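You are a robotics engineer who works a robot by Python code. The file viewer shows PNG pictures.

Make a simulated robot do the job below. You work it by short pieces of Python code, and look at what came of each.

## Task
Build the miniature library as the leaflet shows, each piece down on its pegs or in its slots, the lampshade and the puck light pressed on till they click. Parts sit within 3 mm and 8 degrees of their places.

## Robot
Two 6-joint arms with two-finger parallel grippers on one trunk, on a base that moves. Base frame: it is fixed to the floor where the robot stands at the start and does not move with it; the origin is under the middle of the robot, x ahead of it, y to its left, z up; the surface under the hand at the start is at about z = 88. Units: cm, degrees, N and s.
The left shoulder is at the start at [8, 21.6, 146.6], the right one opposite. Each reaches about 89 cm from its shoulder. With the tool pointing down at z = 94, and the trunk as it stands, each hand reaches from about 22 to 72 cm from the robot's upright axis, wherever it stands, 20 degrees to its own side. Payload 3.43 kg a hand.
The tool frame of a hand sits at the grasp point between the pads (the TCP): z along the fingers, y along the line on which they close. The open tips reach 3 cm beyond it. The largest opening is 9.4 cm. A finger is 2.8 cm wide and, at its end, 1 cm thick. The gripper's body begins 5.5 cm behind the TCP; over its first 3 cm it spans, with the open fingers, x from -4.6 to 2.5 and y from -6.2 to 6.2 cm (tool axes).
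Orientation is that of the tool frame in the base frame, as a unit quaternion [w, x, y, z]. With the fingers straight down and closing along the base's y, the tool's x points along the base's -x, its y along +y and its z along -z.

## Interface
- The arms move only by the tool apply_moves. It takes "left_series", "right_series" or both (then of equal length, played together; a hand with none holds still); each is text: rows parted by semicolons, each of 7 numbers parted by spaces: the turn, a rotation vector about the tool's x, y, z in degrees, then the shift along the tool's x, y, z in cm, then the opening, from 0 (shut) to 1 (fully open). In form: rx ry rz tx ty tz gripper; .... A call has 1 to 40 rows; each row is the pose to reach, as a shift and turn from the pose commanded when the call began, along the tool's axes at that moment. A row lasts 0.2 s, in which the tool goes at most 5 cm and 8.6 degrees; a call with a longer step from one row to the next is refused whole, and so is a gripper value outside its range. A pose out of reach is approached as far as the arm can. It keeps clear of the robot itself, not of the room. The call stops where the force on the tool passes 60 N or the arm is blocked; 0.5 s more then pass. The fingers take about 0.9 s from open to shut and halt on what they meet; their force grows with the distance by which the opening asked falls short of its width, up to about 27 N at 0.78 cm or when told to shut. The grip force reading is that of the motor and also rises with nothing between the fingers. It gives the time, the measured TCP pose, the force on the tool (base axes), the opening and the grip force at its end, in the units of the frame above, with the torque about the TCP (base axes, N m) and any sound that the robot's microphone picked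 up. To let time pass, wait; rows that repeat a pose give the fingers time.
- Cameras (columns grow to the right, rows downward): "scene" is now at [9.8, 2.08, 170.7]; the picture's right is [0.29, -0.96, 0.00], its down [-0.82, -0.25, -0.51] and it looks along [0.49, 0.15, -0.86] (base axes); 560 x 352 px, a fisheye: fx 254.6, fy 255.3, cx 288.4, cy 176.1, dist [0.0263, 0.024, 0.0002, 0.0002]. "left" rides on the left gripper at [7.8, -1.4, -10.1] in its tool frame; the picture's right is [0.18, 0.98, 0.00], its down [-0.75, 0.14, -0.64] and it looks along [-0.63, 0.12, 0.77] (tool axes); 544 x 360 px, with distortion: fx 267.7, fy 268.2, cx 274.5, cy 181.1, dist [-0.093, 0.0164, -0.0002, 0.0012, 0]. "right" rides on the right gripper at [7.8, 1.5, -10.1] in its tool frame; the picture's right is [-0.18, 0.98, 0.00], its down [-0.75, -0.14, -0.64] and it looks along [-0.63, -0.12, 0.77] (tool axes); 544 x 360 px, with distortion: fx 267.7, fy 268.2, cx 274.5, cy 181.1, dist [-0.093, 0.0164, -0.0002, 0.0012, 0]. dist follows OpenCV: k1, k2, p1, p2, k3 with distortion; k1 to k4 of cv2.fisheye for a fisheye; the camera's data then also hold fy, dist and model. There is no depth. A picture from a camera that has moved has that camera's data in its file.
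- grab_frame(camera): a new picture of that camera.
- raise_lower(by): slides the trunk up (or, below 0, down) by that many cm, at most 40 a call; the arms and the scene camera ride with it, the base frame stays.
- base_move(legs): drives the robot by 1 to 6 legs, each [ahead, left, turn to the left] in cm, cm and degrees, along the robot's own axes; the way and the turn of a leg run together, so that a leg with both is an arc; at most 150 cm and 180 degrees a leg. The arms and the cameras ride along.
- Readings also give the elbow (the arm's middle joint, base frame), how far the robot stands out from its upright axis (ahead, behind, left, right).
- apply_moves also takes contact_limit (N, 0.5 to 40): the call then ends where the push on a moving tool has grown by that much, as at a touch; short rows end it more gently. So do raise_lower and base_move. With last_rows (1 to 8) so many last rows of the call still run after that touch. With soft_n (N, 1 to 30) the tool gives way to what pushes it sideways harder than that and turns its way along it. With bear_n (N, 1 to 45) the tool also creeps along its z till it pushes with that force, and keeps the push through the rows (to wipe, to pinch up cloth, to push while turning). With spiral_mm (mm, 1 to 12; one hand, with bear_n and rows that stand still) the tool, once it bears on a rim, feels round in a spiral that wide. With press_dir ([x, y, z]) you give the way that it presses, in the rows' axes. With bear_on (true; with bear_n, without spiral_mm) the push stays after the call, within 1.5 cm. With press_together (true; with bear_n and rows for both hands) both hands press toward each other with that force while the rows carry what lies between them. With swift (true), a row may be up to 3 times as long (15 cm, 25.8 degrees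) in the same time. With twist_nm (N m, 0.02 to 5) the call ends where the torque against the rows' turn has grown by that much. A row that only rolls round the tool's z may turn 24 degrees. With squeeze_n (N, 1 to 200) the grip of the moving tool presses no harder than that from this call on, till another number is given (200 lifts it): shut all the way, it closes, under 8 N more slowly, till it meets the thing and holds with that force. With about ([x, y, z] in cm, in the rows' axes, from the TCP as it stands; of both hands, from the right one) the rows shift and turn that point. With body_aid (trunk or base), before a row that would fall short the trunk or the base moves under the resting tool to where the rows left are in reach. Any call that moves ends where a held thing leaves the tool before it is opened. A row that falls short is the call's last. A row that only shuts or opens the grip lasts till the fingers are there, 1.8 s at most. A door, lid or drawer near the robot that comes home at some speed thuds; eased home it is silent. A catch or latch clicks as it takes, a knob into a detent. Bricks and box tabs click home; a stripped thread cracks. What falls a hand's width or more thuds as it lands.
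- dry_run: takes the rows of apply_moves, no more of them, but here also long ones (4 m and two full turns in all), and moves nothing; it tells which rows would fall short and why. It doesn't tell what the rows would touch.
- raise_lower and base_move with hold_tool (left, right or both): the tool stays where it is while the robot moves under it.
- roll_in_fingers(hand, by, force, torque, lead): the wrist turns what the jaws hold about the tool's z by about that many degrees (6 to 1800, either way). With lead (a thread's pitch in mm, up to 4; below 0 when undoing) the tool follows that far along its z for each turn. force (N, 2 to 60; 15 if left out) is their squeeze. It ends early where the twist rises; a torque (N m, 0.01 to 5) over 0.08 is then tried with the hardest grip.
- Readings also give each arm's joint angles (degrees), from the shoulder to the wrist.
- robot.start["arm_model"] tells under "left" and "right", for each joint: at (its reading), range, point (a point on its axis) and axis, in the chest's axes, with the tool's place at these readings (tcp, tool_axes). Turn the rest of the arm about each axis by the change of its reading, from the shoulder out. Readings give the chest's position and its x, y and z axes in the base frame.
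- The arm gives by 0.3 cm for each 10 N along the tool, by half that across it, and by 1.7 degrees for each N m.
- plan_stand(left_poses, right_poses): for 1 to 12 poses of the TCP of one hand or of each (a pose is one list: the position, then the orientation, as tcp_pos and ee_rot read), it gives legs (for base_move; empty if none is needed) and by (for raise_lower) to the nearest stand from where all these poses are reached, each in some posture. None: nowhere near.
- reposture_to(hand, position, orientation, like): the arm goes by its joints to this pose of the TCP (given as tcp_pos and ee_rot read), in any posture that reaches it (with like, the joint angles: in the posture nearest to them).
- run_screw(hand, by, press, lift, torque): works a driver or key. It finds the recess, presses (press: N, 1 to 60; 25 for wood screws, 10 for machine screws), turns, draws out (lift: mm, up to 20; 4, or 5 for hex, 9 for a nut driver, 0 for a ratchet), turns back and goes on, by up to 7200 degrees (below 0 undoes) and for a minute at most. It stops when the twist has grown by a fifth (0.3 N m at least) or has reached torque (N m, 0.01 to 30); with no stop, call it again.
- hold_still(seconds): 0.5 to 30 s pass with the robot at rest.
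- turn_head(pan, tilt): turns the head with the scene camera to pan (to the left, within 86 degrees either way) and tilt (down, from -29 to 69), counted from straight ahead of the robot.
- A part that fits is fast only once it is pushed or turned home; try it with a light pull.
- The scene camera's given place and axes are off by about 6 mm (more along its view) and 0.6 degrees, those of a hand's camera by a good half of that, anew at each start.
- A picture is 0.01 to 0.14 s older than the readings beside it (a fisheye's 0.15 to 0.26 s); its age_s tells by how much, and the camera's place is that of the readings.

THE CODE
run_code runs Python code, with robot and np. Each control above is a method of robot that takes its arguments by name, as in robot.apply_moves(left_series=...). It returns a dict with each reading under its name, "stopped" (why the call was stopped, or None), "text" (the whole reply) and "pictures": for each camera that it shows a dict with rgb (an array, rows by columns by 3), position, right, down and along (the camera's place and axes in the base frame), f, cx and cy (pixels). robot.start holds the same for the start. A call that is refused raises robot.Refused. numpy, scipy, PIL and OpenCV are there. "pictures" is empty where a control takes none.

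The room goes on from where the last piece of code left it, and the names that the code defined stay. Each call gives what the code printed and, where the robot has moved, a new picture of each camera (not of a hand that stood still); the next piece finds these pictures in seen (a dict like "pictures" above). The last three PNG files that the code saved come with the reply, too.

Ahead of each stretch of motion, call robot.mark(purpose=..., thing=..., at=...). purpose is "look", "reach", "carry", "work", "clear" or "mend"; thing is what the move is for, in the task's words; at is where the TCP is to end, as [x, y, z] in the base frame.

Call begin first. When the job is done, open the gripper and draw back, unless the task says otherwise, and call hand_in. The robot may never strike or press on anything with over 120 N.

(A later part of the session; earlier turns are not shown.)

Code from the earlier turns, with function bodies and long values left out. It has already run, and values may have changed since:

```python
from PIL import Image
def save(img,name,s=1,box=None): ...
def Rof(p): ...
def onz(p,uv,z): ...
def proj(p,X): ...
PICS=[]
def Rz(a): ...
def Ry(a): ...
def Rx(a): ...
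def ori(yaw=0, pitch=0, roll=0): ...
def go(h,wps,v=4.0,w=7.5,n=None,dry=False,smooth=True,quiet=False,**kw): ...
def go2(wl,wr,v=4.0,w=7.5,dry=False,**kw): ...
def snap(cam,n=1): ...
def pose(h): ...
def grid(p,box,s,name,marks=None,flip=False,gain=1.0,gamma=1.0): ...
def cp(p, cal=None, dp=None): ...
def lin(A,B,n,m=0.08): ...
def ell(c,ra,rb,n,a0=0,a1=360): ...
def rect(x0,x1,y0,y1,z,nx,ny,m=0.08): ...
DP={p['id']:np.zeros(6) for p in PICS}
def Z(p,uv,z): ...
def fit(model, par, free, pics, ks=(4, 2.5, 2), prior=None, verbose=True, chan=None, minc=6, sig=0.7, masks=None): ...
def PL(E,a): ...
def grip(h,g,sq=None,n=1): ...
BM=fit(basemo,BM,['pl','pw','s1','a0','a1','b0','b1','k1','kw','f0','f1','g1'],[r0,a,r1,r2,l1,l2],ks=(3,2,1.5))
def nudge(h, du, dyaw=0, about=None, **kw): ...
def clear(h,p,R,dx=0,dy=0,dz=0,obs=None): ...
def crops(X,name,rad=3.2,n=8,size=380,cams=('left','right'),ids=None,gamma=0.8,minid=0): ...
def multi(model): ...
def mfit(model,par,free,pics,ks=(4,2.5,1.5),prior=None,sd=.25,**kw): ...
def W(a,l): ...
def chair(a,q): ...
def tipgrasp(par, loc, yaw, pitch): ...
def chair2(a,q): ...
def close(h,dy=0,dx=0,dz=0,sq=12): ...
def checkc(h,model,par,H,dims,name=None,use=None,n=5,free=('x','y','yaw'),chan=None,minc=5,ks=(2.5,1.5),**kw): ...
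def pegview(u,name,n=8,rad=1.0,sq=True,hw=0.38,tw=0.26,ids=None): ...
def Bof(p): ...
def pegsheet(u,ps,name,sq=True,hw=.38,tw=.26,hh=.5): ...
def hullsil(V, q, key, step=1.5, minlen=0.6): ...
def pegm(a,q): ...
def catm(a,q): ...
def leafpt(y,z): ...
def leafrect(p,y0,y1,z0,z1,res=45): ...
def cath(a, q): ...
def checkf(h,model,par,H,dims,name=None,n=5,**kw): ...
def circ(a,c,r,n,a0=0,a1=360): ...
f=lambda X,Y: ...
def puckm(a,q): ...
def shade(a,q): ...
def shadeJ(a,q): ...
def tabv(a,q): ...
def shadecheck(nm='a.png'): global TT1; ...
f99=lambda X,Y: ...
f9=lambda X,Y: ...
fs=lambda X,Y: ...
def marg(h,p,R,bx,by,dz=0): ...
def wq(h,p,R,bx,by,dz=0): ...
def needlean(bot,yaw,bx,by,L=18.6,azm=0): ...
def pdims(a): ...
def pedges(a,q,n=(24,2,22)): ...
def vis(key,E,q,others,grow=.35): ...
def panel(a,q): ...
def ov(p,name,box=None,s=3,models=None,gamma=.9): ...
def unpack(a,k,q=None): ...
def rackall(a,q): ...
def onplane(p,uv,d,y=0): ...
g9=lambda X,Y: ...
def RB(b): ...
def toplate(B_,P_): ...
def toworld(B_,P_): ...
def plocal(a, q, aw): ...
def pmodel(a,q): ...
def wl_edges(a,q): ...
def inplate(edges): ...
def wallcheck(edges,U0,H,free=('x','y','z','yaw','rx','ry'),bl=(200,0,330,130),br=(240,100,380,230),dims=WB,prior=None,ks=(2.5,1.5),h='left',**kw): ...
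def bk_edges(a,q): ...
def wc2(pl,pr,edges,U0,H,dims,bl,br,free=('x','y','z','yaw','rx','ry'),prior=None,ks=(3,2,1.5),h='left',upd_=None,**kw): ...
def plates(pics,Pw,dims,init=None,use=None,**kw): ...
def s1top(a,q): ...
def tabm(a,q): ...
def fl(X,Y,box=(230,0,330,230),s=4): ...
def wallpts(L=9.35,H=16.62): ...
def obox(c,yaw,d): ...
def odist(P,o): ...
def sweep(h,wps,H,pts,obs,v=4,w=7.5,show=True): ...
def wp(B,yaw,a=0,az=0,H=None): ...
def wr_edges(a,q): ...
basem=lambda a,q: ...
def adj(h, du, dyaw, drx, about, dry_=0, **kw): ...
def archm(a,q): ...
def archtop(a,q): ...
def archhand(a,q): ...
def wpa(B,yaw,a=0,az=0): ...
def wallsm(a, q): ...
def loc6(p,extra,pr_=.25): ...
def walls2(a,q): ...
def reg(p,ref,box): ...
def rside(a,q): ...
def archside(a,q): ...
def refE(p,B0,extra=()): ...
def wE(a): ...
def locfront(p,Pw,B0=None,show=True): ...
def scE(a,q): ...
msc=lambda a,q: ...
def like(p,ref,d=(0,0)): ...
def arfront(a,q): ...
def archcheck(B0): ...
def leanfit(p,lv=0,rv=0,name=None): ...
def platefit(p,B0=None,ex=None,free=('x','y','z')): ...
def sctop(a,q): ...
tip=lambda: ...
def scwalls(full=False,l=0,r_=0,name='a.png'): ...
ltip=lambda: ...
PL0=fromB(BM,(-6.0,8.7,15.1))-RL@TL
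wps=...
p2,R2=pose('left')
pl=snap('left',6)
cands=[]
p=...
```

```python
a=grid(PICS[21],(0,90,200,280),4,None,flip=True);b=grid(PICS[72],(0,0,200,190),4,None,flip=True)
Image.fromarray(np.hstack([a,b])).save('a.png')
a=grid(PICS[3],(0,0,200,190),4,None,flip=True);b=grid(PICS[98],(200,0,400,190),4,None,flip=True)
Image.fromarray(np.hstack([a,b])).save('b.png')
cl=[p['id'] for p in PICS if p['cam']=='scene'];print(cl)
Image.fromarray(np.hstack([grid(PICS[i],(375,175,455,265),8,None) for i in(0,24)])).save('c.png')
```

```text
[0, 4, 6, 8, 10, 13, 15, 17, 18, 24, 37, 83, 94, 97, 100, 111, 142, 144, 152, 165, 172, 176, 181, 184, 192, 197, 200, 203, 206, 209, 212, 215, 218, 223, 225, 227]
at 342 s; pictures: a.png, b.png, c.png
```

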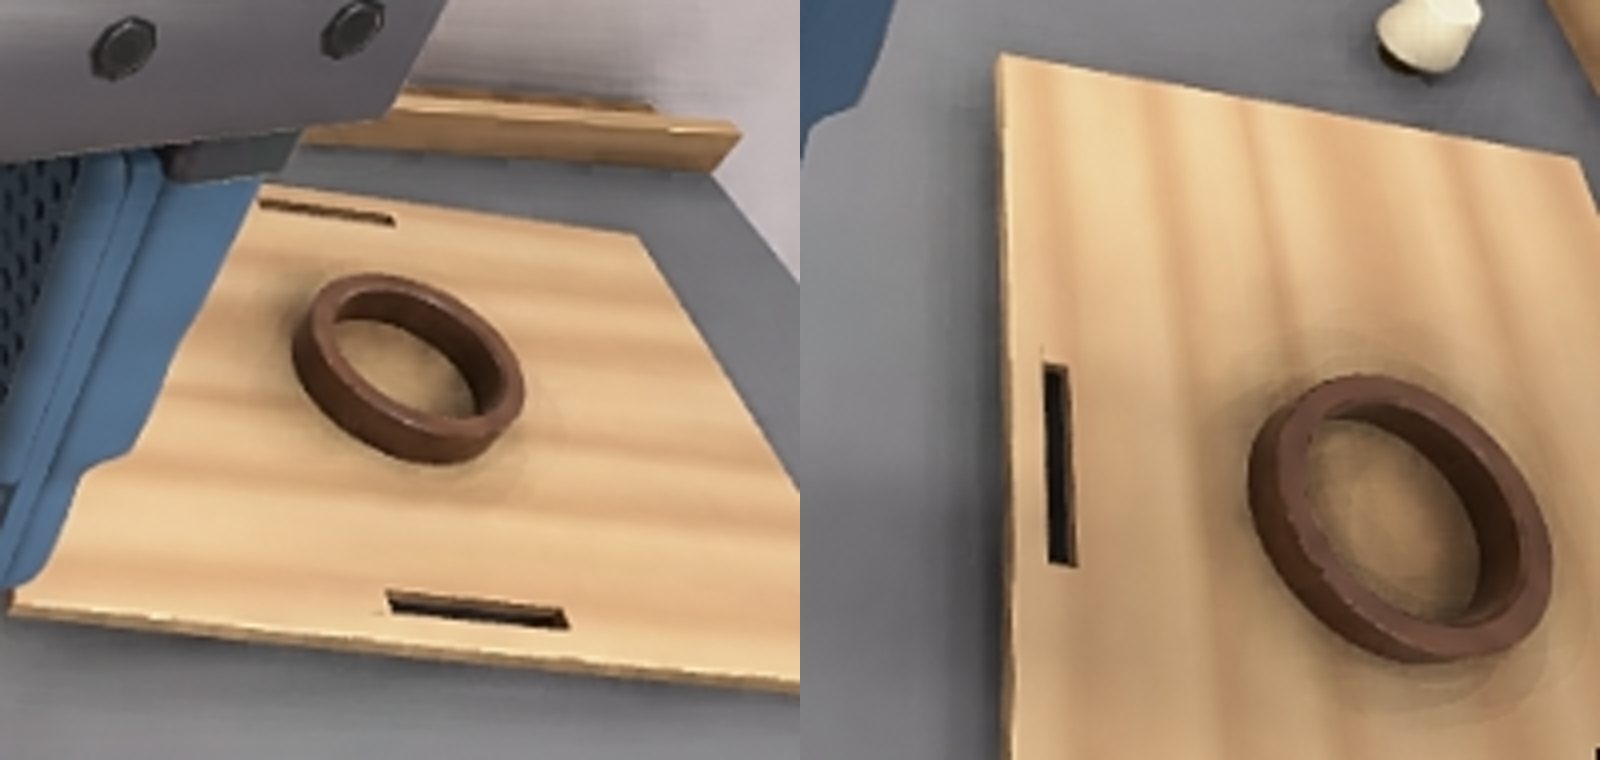

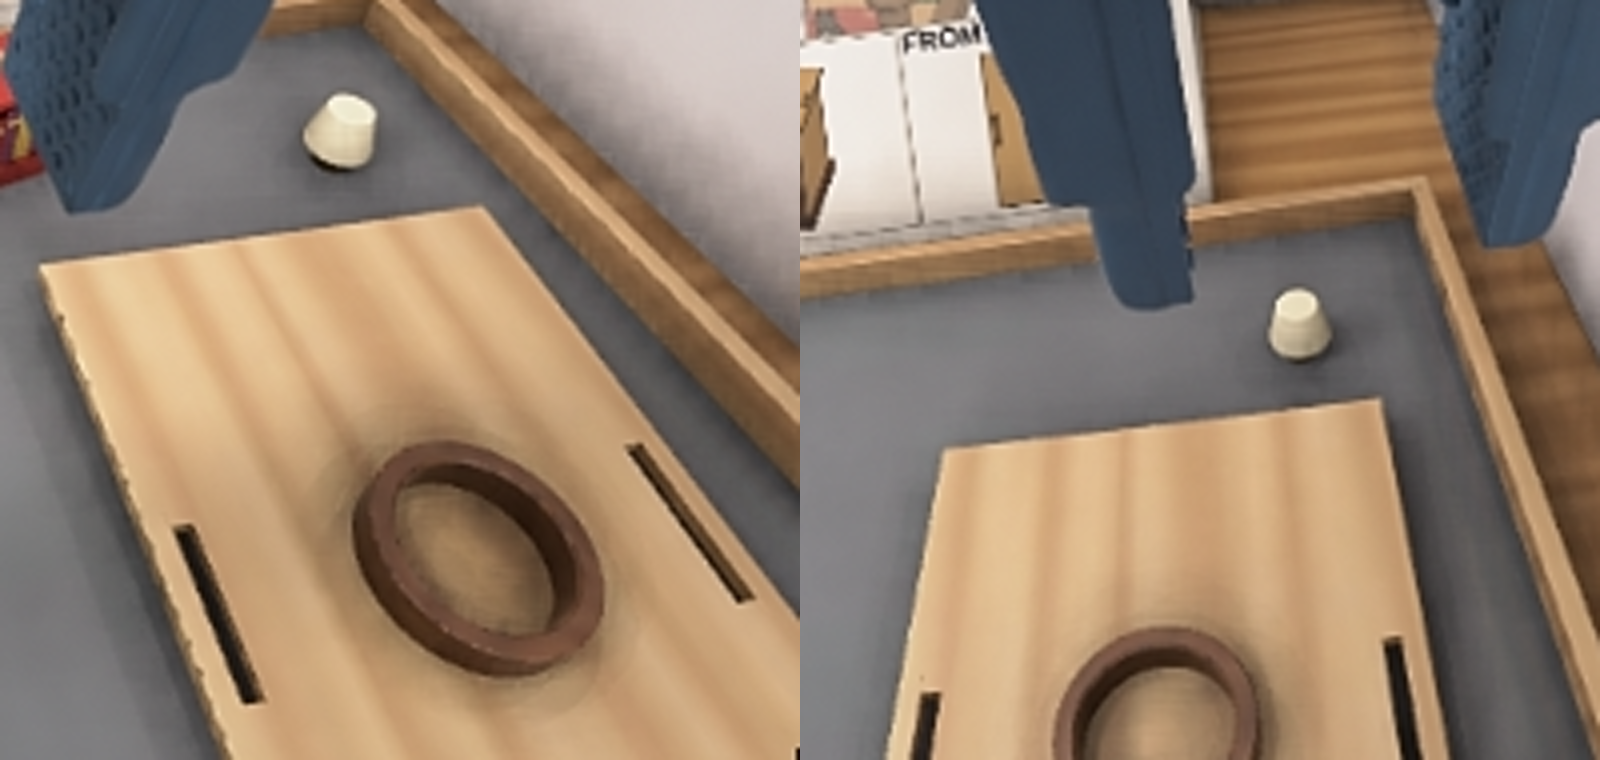

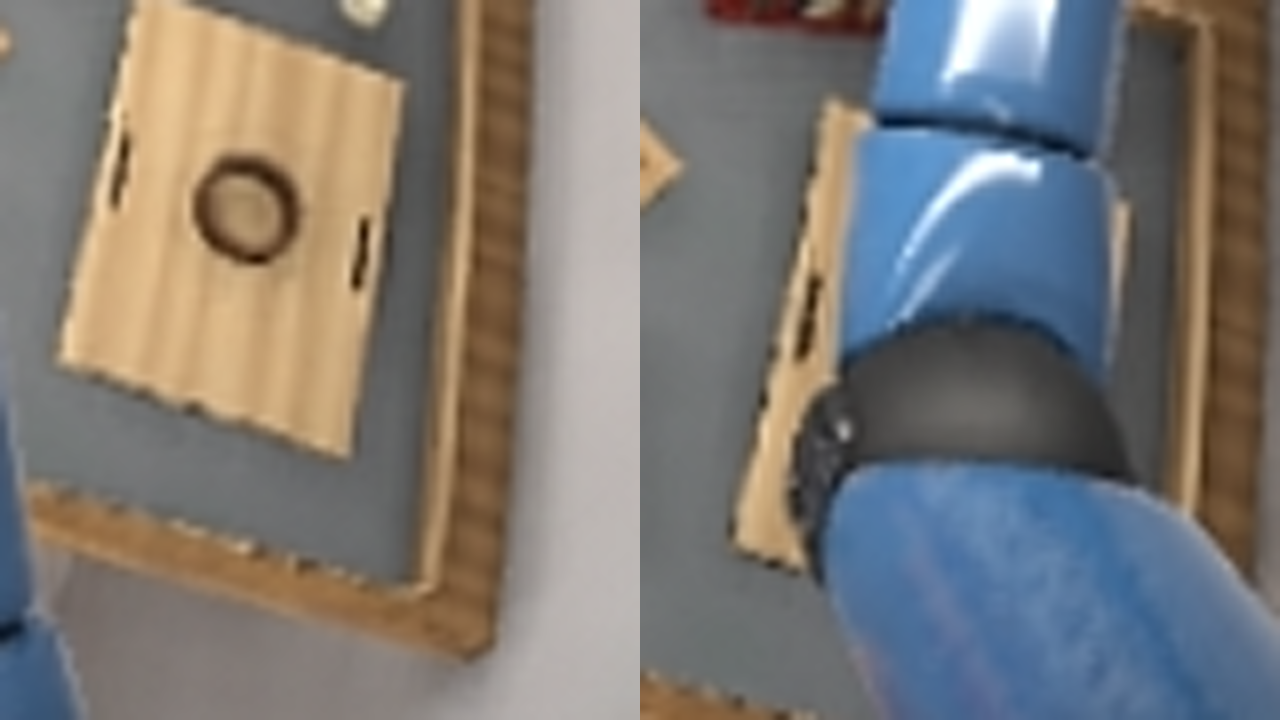

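```python
def tri(obs):
    A=np.zeros((3,3));b=np.zeros(3)
    for p,uv in obs:
        q=cp(p,dp=DP.get(p['id']));o=q['position'];d=onz(q,uv,o[2]-10)-o;d/=np.linalg.norm(d);M=np.eye(3)-np.outer(d,d);A+=M;b+=M@o
    return np.linalg.solve(A,b)
b21=(0,90,200,280);b0=(0,0,200,190);b98=(200,0,400,190)
FLc=tri([(PICS[21],fl(12,597,b21)),(PICS[72],fl(203,54,b0)),(PICS[3],fl(41,266,b0)),(PICS[98],fl(144,451,b98))])
FRc=tri([(PICS[72],fl(778,158,b0)),(PICS[3],fl(485,207,b0)),(PICS[98],fl(581,399,b98))])
print(FLc,FRc)
z=(FLc[2]+FRc[2])/2
print(Z(PICS[21],fl(637,236,b21),z),[np.round(Z(PICS[3],fl(*x,b0),z),2) for x in((175,527),(193,524),(265,701),(244,704),(626,446),(641,443),(756,599),(737,603))])
```

```text
[ 69.38 -22.75  90.49] [ 68.19 -37.24  90.51]
[ 49.59 -34.32  90.5 ] [array([ 61.1 , -22.52,  90.5 ]), array([ 61.06, -22.98,  90.5 ]), array([ 57.04, -22.51,  90.5 ]), array([ 57.1 , -22.04,  90.5 ]), array([ 60.09, -34.95,  90.5 ]), array([ 60.05, -35.41,  90.5 ]), array([ 56.04, -34.85,  90.5 ]), array([ 56.08, -34.33,  90.5 ])]
at 342 s; pictures: none, as the robot has not moved
```

```python
def roofE(a,q,ring=True,out=True):
    RL_,RW,sl,s0,s1=a['RL'],a['RW'],a['sl'],a['s0'],a['s1'];E=[]
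    o=(q['position']-np.array([a['x'],a['y'],a['z']]))@(Rz(a['yaw'])@Ry(a.get('ry',0))@Rx(a.get('rx',0)))
    if out:
        for s in(-1,1):
            E.append(lin((-RL_,s*RW,-a['th'] if o[1]*s>RW+1 else 0),(RL_,s*RW,-a['th'] if o[1]*s>RW+1 else 0),30,.04))
            E.append(lin((s*RL_,-RW,-a['th'] if o[0]*s>RL_+1 else 0),(s*RL_,RW,-a['th'] if o[0]*s>RL_+1 else 0),22,.04))
    for s in(-1,1):
        c=a.get('sc',0)+s*a.get('sd',0);E.append(rect(c-sl,c+sl,s*s0,s*s1,0,12,2,.12))
    if ring:
        c=(a.get('cx',0),a.get('cy',0));an=np.degrees(np.arctan2(o[1]-c[1],o[0]-c[0]))
        E+=[ell((*c,a['rh']),a['ro'],a['ro'],24,an+100,an+260),ell((*c,0),a['ro'],a['ro'],24,an-75,an+75),ell((*c,a['rh']),a['ri'],a['ri'],16,an-50,an+50),ell((*c,0),a['ri'],a['ri'],14,an+135,an+225)]
    return np.vstack(E)
roofm=lambda a,q:PL(roofE(a,q),a)
RF=dict(x=58.7,y=-28.85,z=90.5,yaw=-5.5,rx=0,ry=0,RL=10.1,RW=7.3,th=.5,sl=2.05,s0=6.05,s1=6.6,sc=0,sd=0,cx=0,cy=0,rh=1.0,ro=2.6,ri=2.05)
pp=[PICS[i] for i in(21,72,3,98)]
RF1=mfit(roofm,RF,['x','y','yaw'],pp,ks=(8,5,3))
RF1=mfit(roofm,RF1,['x','y','z','yaw','RL','RW','th','sl','s0','s1','sc','sd','cx','cy','rh','ro','ri'],pp,ks=(3,2,1.2),sd=.15)
Image.fromarray(np.hstack([ov(PICS[21],None,b21,4,[(multi(roofm),RF1)]),ov(PICS[3],None,b0,4,[(multi(roofm),RF1)])])).save('a.png')
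crops((58.7,-28.8,90),'b.png',rad=14,n=4,size=400,ids=[173,166,36,33])
```

```text
x=58.65(0.15) y=-28.89(0.15) yaw=-5.46(0.16) dx21=0.58(0.15) dy21=0.00(0.15) dx72=-0.05(0.15) dy72=0.03(0.15) dx3=-0.07(0.15) dy3=0.14(0.15) dx98=-0.01(0.15) dy98=-0.24(0.16) | rms [(140, 1.59), (134, 0.91), (176, 0.87), (121, 1.12)]
x=59.33(1.38) y=-29.18(0.18) z=90.00(0.13) yaw=-5.33(0.12) RL=9.97(1.39) RW=7.27(0.04) th=0.04(0.05) sl=2.07(0.02) s0=6.07(0.03) s1=6.60(0.04) sc=-0.52(1.38) sd=-0.08(0.02) cx=-0.52(1.39) cy=-0.02(0.01) rh=1.13(0.03) ro=2.60(0.02) ri=2.04(0.02) dx21=0.05(0.19) dy21=-0.02(0.09) dx72=0.01(0.10) dy72=0.01(0.09) dx3=-0.11(0.10) dy3=0.09(0.09) dx98=0.04(0.10) dy98=-0.02(0.15) | rms [(121, 0.41), (137, 0.44), (176, 0.33), (115, 0.17)]
Traceback (most recent call last):
  File "code239", line 20, in <module>
    crops((58.7,-28.8,90),'b.png',rad=14,n=4,size=400,ids=[173,166,36,33])
    ~~~~~^^^^^^^^^^^^^^^^^^^^^^^^^^^^^^^^^^^^^^^^^^^^^^^^^^^^^^^^^^^^^^^^^
  File "code113", line 18, in crops
    cv2.putText(im,'%d %s d%.0f az%.0f'%(p['id'],p['cam'][0],d,az(X,p)),(4,18),0,.6,(255,255,0),2);ims.append(im)
                                                               ~~^^^^^
TypeError: 'numpy.float64' object is not callable
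at 342 s; pictures: a.png
```

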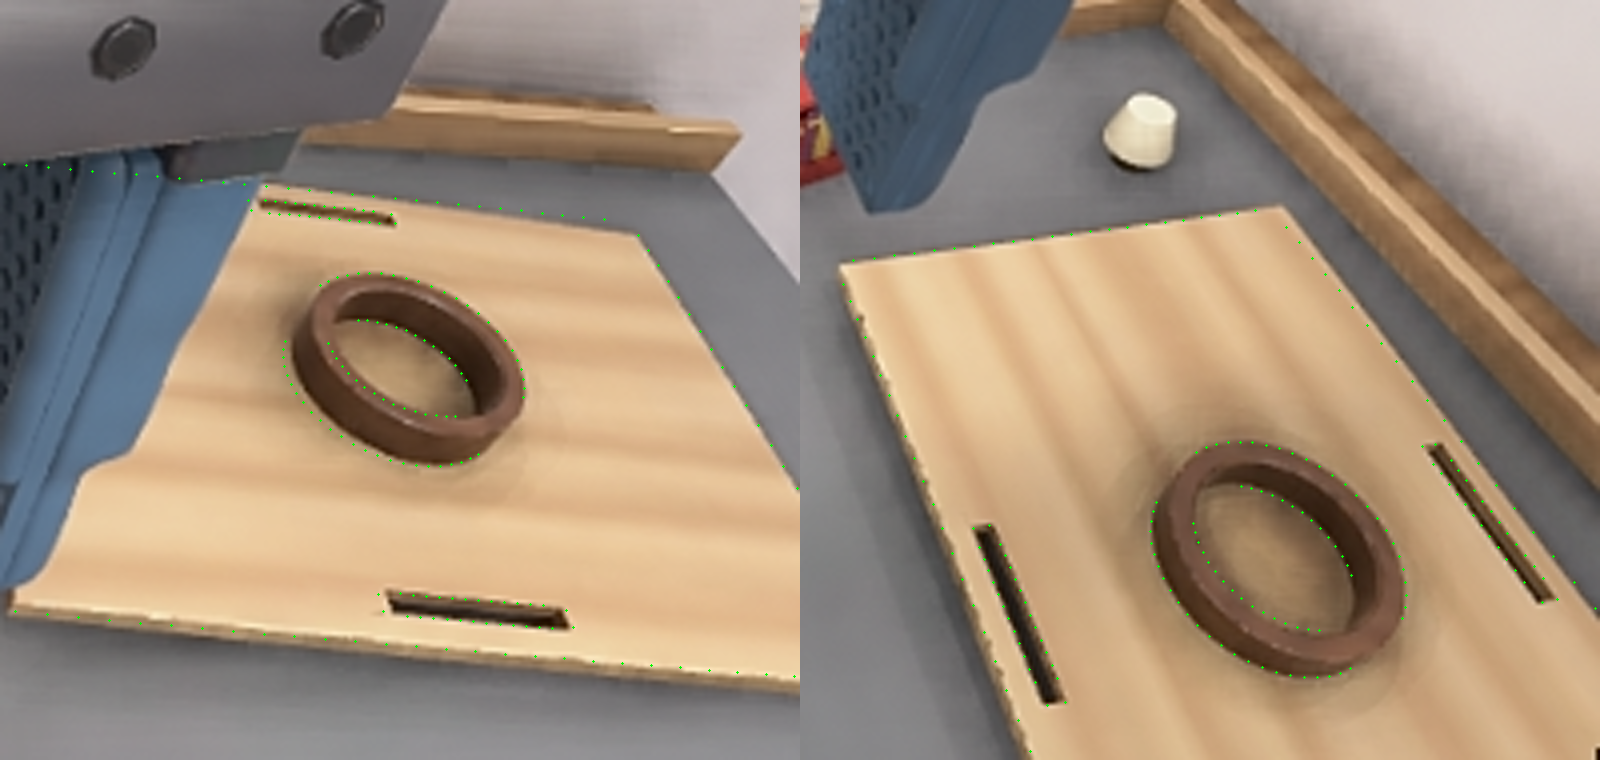

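```python
def az(c,q): d=q['position'][:2]-np.array(c)[:2];return np.degrees(np.arctan2(d[1],d[0]))
RF2={k:v for k,v in RF1.items() if not k.startswith(('dx','dy'))}
RF2.update(x=58.8,y=-29.1,z=90.2,RL=10.3,sc=0,cx=0,th=.45)
def roofm2(a,q):
    E=roofE(a,q,out=False);RW=a['RW'];o=(q['position']-np.array([a['x'],a['y'],a['z']]))@Rz(a['yaw'])
    Es=[E,lin((a['xf'],-RW,0),(a['xf'],RW,0),22,.04),lin((a['xn'],-RW,0),(a['xn'],RW,0),22,.04)]+[lin((a['xn'],s*RW,0),(a['xf'],s*RW,0),30,.04) for s in(-1,1)]
    if o[1]>RW+5: Es.append(lin((a['xn'],RW,-a['th']),(a['xf'],RW,-a['th']),30,.04))
    return PL(np.vstack(Es),a)
RF2.update(xf=10.45,xn=-9.5)
pp=[PICS[i] for i in(21,72,3,98,33,36)]
RF2=mfit(roofm2,RF2,['x','y','yaw'],pp,ks=(5,3),sd=.2)
RF2=mfit(roofm2,RF2,['x','y','z','yaw','xf','xn','RW','th','sl','s0','s1','sc','sd','cy','rh','ro','ri'],pp,ks=(3,2,1.2),sd=.15)
Image.fromarray(np.hstack([ov(PICS[21],None,(0,110,200,300),4,[(multi(roofm2),RF2)]),ov(PICS[36],None,(0,90,200,280),4,[(multi(roofm2),RF2)])])).save('a.png')
RS={k:v for k,v in RF2.items() if not k.startswith(('dx','dy'))}
RS=fit(roofm2,RS,['x','y'],[PICS[0]],ks=(3,2));RS=fit(roofm2,RS,['x','y','xf','xn','sc','yaw'],[PICS[0]],ks=(2,1.2,1))
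ov(PICS[0],'b.png',(370,165,445,245),12,[(roofm2,RS)]);
crops((58.7,-28.8,90),'c.png',rad=14,n=4,size=400,ids=[173,166,198,224])
```

```text
x=58.91(0.30) y=-29.03(0.09) yaw=-5.93(0.06) dx21=0.20(0.30) dy21=-0.03(0.09) dx72=-0.21(0.30) dy72=0.01(0.09) dx3=-0.28(0.30) dy3=0.11(0.09) dx98=-0.17(0.30) dy98=-0.11(0.09) dx33=0.33(0.30) dy33=0.02(0.09) dx36=0.22(0.30) dy36=0.01(0.09) | rms [(189, 0.97), (171, 0.6), (211, 0.54), (123, 0.52), (183, 1.01), (230, 0.82)]
x=59.20(0.12) y=-29.47(0.10) z=89.55(0.10) yaw=-6.11(0.05) xf=10.63(0.05) xn=-9.47(0.05) RW=7.43(0.03) th=0.01(0.02) sl=1.99(0.02) s0=6.18(0.03) s1=6.73(0.03) sc=0.06(0.02) sd=-0.15(0.02) cy=-0.08(0.01) rh=1.10(0.02) ro=2.64(0.01) ri=2.00(0.02) dx21=-0.84(0.17) dy21=-0.06(0.07) dx72=-0.15(0.11) dy72=0.01(0.07) dx3=-0.32(0.11) dy3=0.10(0.07) dx98=-0.05(0.11) dy98=0.40(0.12) dx33=-0.74(0.17) dy33=0.00(0.07) dx36=-0.74(0.16) dy36=0.01(0.07) | rms [(196, 0.39), (143, 0.35), (188, 0.35), (113, 0.4), (192, 0.39), (221, 0.3)]
x=58.54(0.03) y=-28.55(0.02) | rms [(254, 0.37)]
x=58.57(0.04) y=-28.59(0.02) xf=10.55(0.07) xn=-10.19(0.06) sc=0.15(0.12) yaw=-5.04(0.23) | rms [(263, 0.26)]
at 342 s; pictures: a.png, b.png, c.png
```

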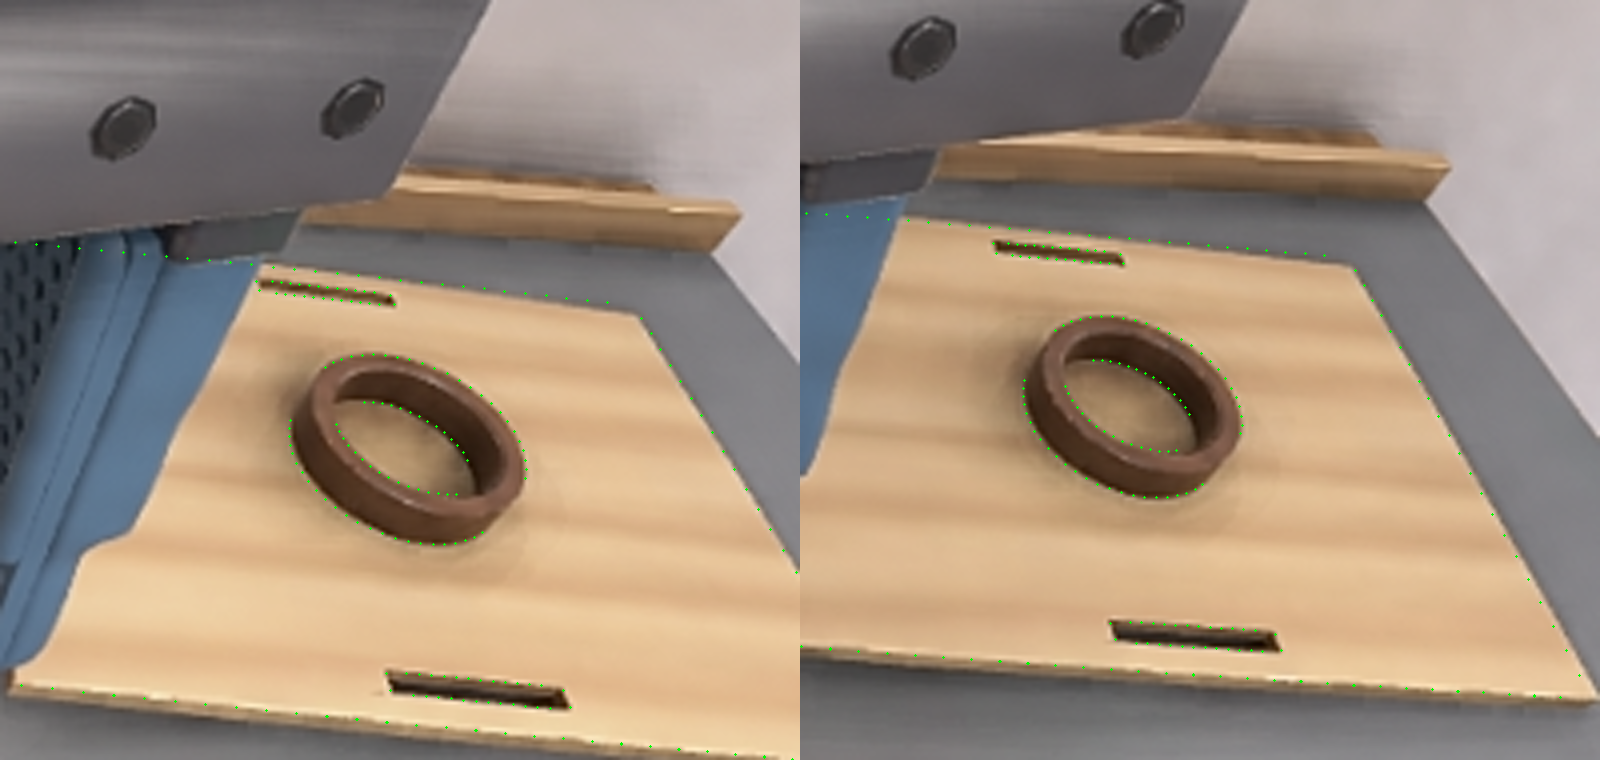

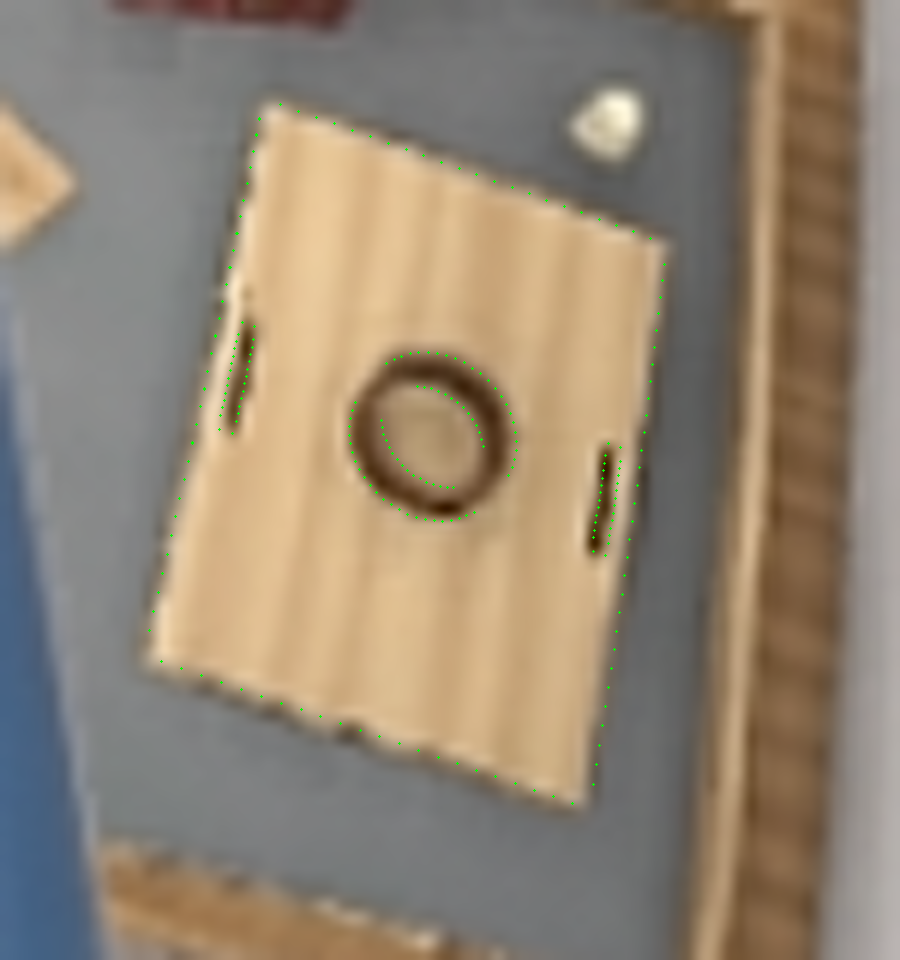

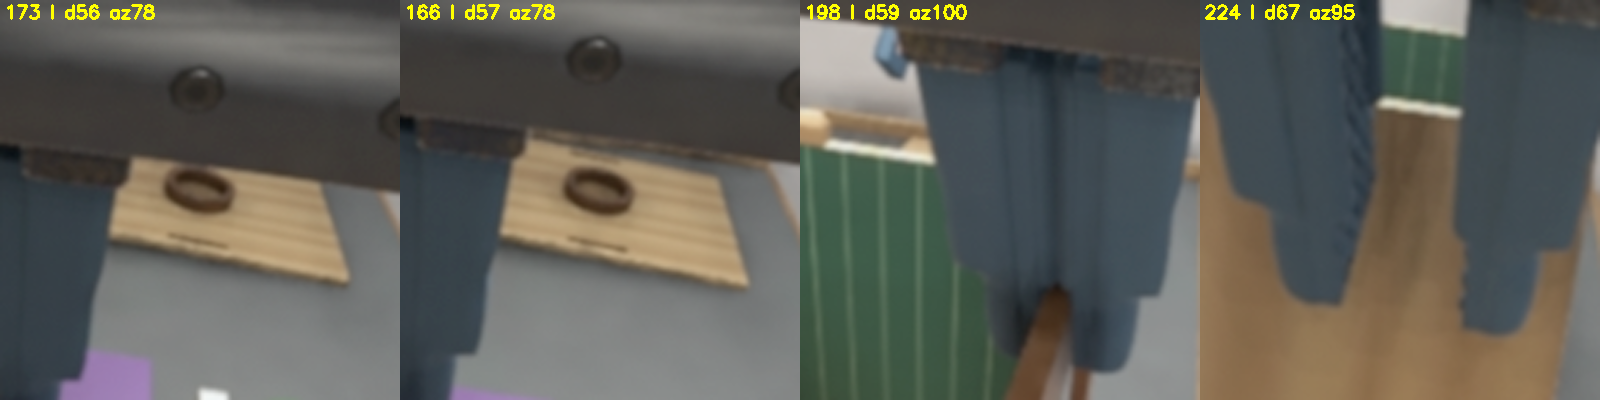

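```python
pL,RL=pose('left');pR,RR=pose('right');Q=Rz(BM['yaw'])
RG=ori(84.5,0)
wl=[(pL+Q@[0,1.2,0.1],RL),(pL+Q@[-0.8,2.6,1.2],RL),(pL+Q@[-1.3,3.2,1.8],RL,0.3)]
wr=[(pR+Q@[0,-2.5,0],RR),((58.3,-14,105),ori(83,22)),((58.7,-26,102.5),ori(84.3,3),0.85),((58.8,-29.3,101),RG,0.8)]
r=go2(wl,wr,v=3.2,dry=True)
clear('left',*wl[-1][:2])
for P in((58.8,-29,101),(58.8,-29,93.7),(59,-20,110),(60,-6,112.4),(60.46,10.06,112.4),(60.46,10.06,110.7)): clear('right',P,ori(87.3,0))
```

```text
12 every row is in reach
left [ 53.6  22.9 109.1] err 0.00 [  10.   18.    0.   93.   41. -114.  -86.] {'shelf': 14.2, 'side': 21.8, 'back': 15.9, 'leaf': 36.7}
right [ 58.8 -29.  101. ] err 0.00 [  15.   27.    0.   73.   -0.  -99. -103.] {'shelf': 17.5, 'side': 75.6, 'back': 67.4, 'leaf': 25.2}
right [ 58.8 -29.   93.7] err 0.00 [  15.   28.    0.   58.   -0.  -85. -103.] {'shelf': 24.2, 'side': 75.3, 'back': 66.9, 'leaf': 25.2}
right [ 59 -20 110] err 0.18 [   5.   27.    0.   88.   -0. -115.  -93.] {'shelf': 8.6, 'side': 70.8, 'back': 61.7, 'leaf': 25.2}
right [ 60.   -6.  112.4] err 0.93 [ -10.   30.    0.   86.    0. -115.  -77.] {'shelf': 6.7, 'side': 57.9, 'back': 49.1, 'leaf': 24.6}
right [ 60.5  10.1 112.4] err 0.00 [ -26.   40.    0.   70.    0. -110.  -61.] {'shelf': 6.1, 'side': 43.1, 'back': 35.0, 'leaf': 24.3}
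right [ 60.5  10.1 110.7] err 0.00 [ -26.   40.    0.   68.    0. -108.  -61.] {'shelf': 7.8, 'side': 42.4, 'back': 34.1, 'leaf': 23.9}
at 342 s; pictures: scene
```

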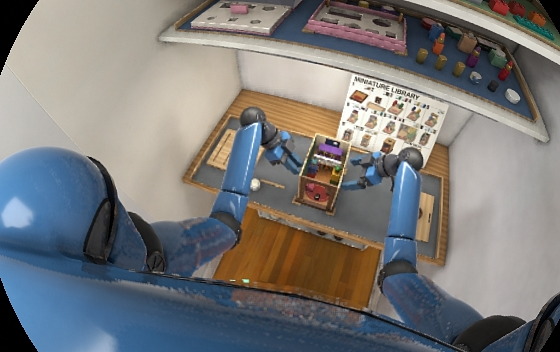

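```python
robot.mark(purpose='reach',thing='roof',at=[58.8,-29.3,101])
r=go2(wl,wr,v=3.0)
pr=snap('right',8);pl=snap('left',8);print(pr['id'],pl['id']);ps=scwalls(True,name='c.png')
save(pr['rgb'][::-1,::-1],'a.png',2.5);save(pl['rgb'][::-1,::-1],'b.png',2)
```

```text
left p [ 53.59  22.94 109.17] yaw/roll/pitch [-92.77  -0.09  37.88] F [1.1, 0.6, 0.7] T [0.0, 0.0, 0.0] w 2.89 gf 0.0
right p [ 58.81 -29.28 101.01] yaw/roll/pitch [84.38  0.22 -0.2 ] F [0.3, 0.9, -0.2] T [0.01, 0.01, 0.0] w 8.0 gf 0.1
  t 344.9 stopped: None ["left joints allow a turn about the tool's z of: [80.0, -250.0]", "right joints allow a turn about the tool's z of: [270.0, -70.0]"]
228 229
l0=0.02(0.05) l1=0.13(0.06) r0=0.09(0.05) r1=0.12(0.06) | rms [(95, 0.38)]
at 345 s; pictures: scene, right, left, c.png, a.png, b.png
```

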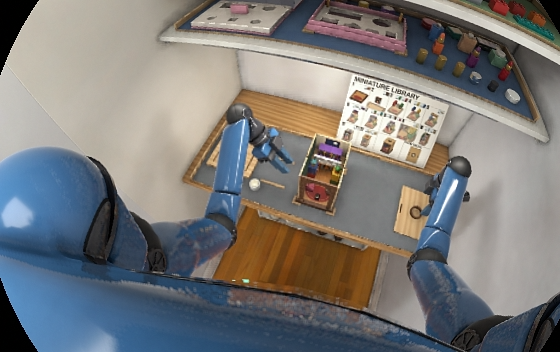

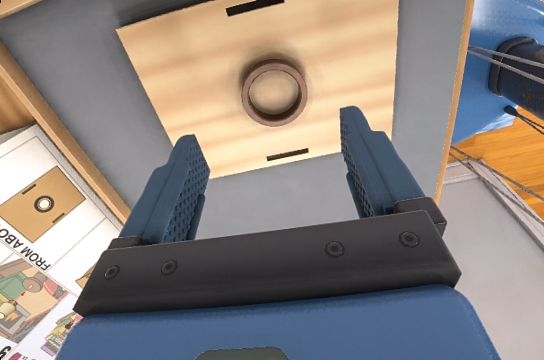

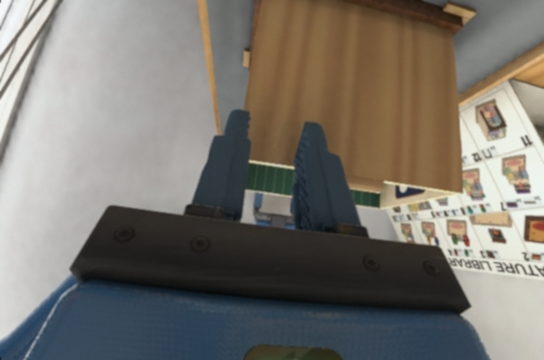

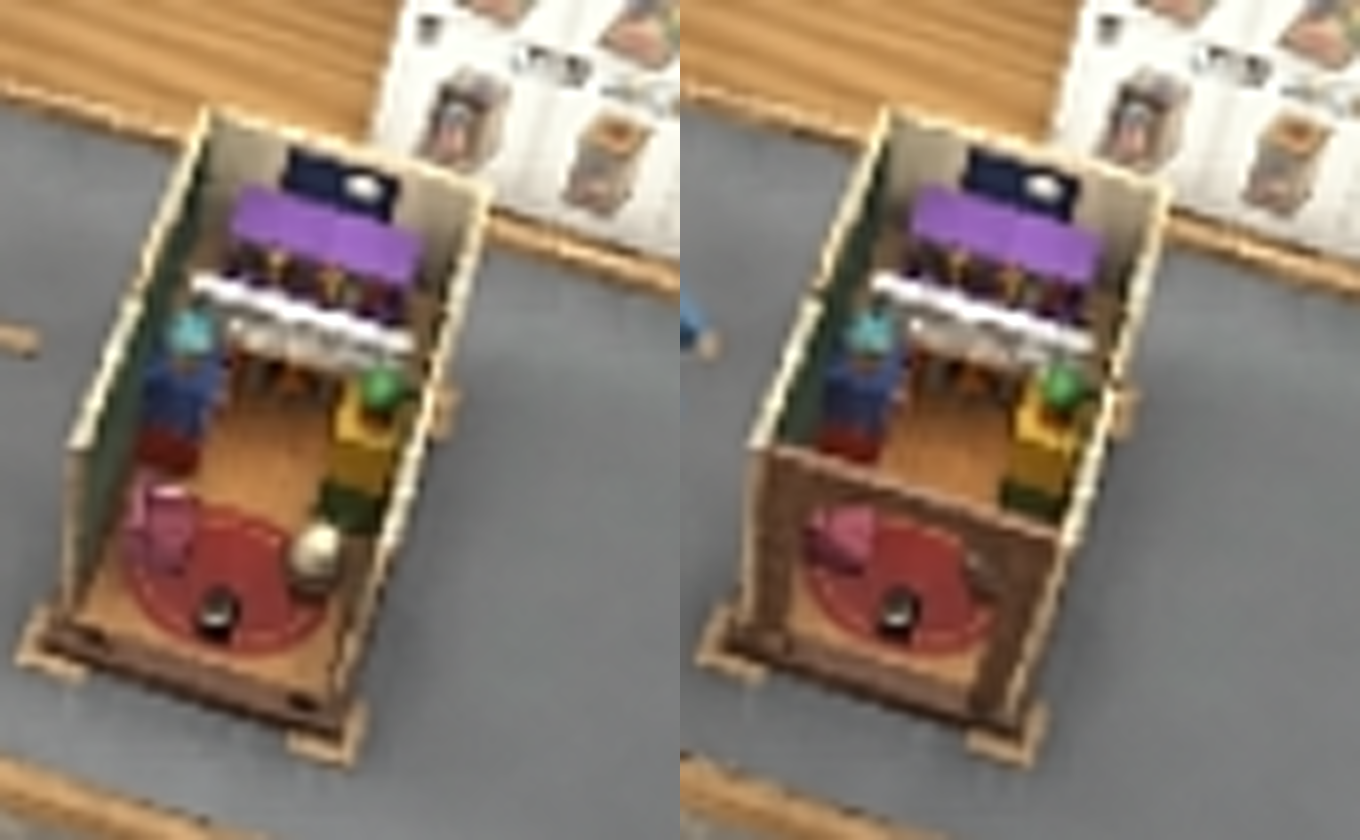

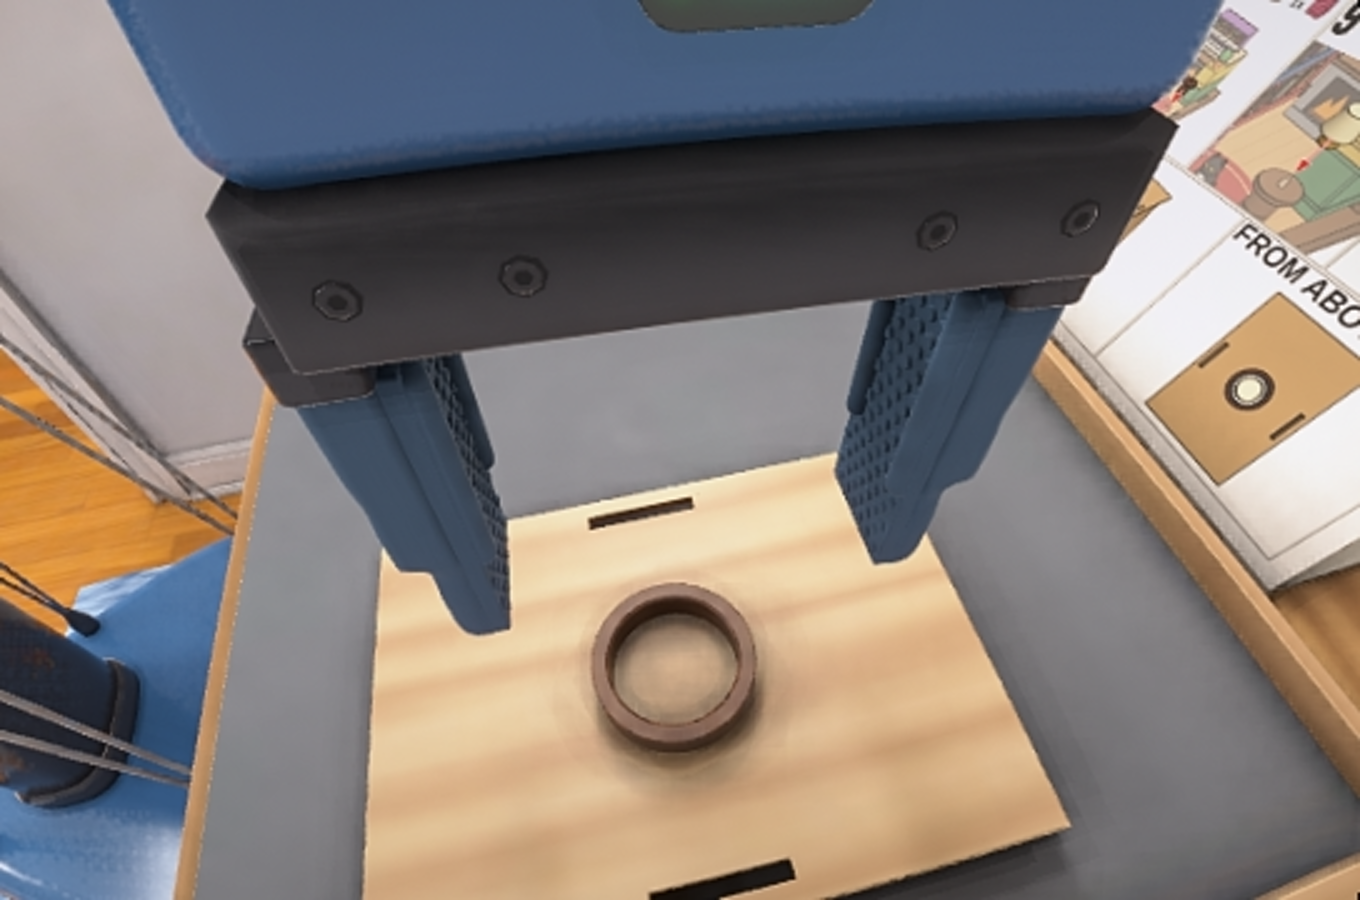

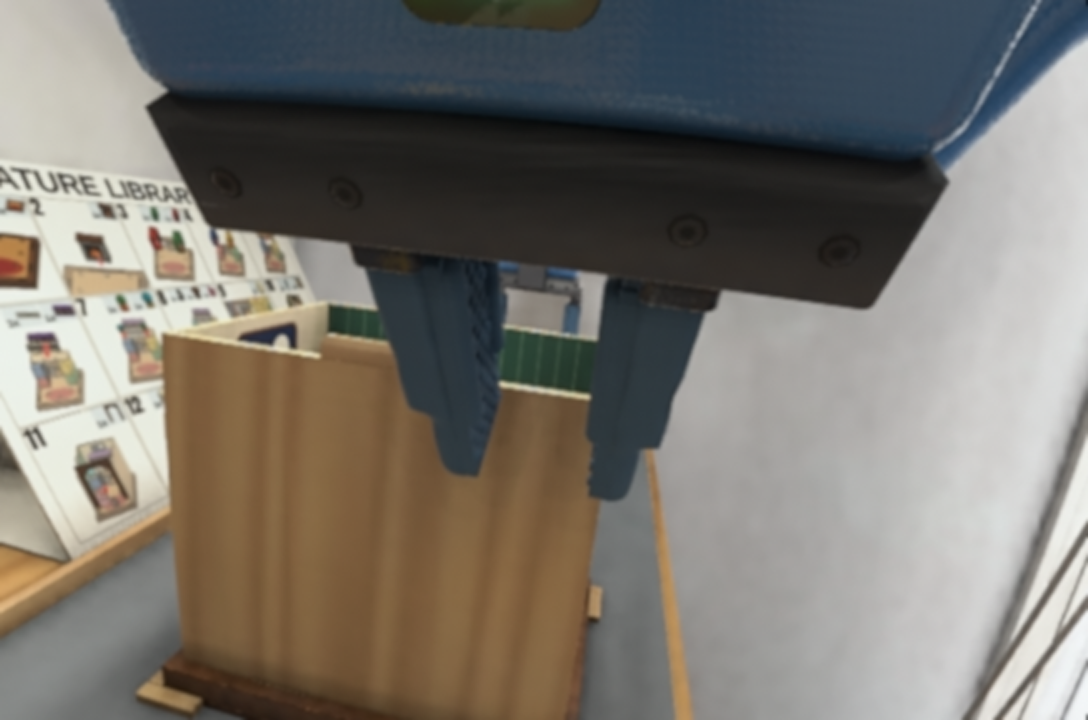

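```python
P228=pr
def roofm3(a,q):
    a=dict(a,s0=6.35-a['sw'],s1=6.35+a['sw'])
    E=roofE(a,q,out=False);RW=a['RW']
    Es=[E,lin((a['xf'],-RW,0),(a['xf'],RW,0),22,.04),lin((a['xn'],-RW,0),(a['xn'],RW,0),22,.04)]+[lin((a['xn'],s*RW,0),(a['xf'],s*RW,0),30,.04) for s in(-1,1)]
    return PL(np.vstack(Es),a)
for nm,X,Y in (('ring',675,668),('corner',1071,826),('slotL',640,512),('slotR',722,880),('near',368,800)): print(nm,Z(pr,(544-X/2.5-.5,360-Y/2.5-.5),90.3 if nm!='ring' else 90.9))
c=Z(pr,(544-675/2.5-.5,360-668/2.5-.5),90.9)
R3=dict(RF,x=c[0],y=c[1],z=90.3,xf=10.3,xn=-10.2,sw=.28,RW=7.3,rh=1.1,ro=2.6,ri=2.05)
R3=fit(roofm3,R3,['x','y','z','yaw','xf','xn'],[pr],ks=(8,5,3))
R3=fit(roofm3,R3,['x','y','z','yaw','xf','xn','RW','sl','sw','sc','sd','cy','rh','ro','ri','rx','ry'],[pr],ks=(2,1.2),prior={'rx':1,'ry':1})
ov(pr,'a.png',(100,0,420,200),4.5,[(roofm3,R3)]);grid(pr,(0,160,100,250),10,'b.png',flip=True)
```

```text
ring [ 58.53 -29.24  90.9 ]
corner [ 68.15 -37.05  90.3 ]
slotL [ 59.04 -22.81  90.3 ]
slotR [ 58.11 -35.17  90.3 ]
near [ 48.78 -30.44  90.3 ]
x=58.74(0.02) y=-28.37(0.02) z=89.01(0.04) yaw=-4.32(0.17) xf=10.78(0.03) xn=-10.29(0.03) | rms [(162, 0.66)]
x=58.75(0.01) y=-28.35(0.02) z=89.02(0.06) yaw=-4.62(0.15) xf=10.48(0.05) xn=-10.54(0.04) RW=7.31(0.02) sl=2.11(0.02) sw=0.28(0.01) sc=-0.03(0.02) sd=0.00(0.03) cy=0.10(0.04) rh=0.42(0.13) ro=2.76(0.03) ri=1.81(0.02) rx=0.01(0.32) ry=-3.22(0.35) | rms [(156, 0.12)]
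at 345 s; pictures: a.png, b.png
```

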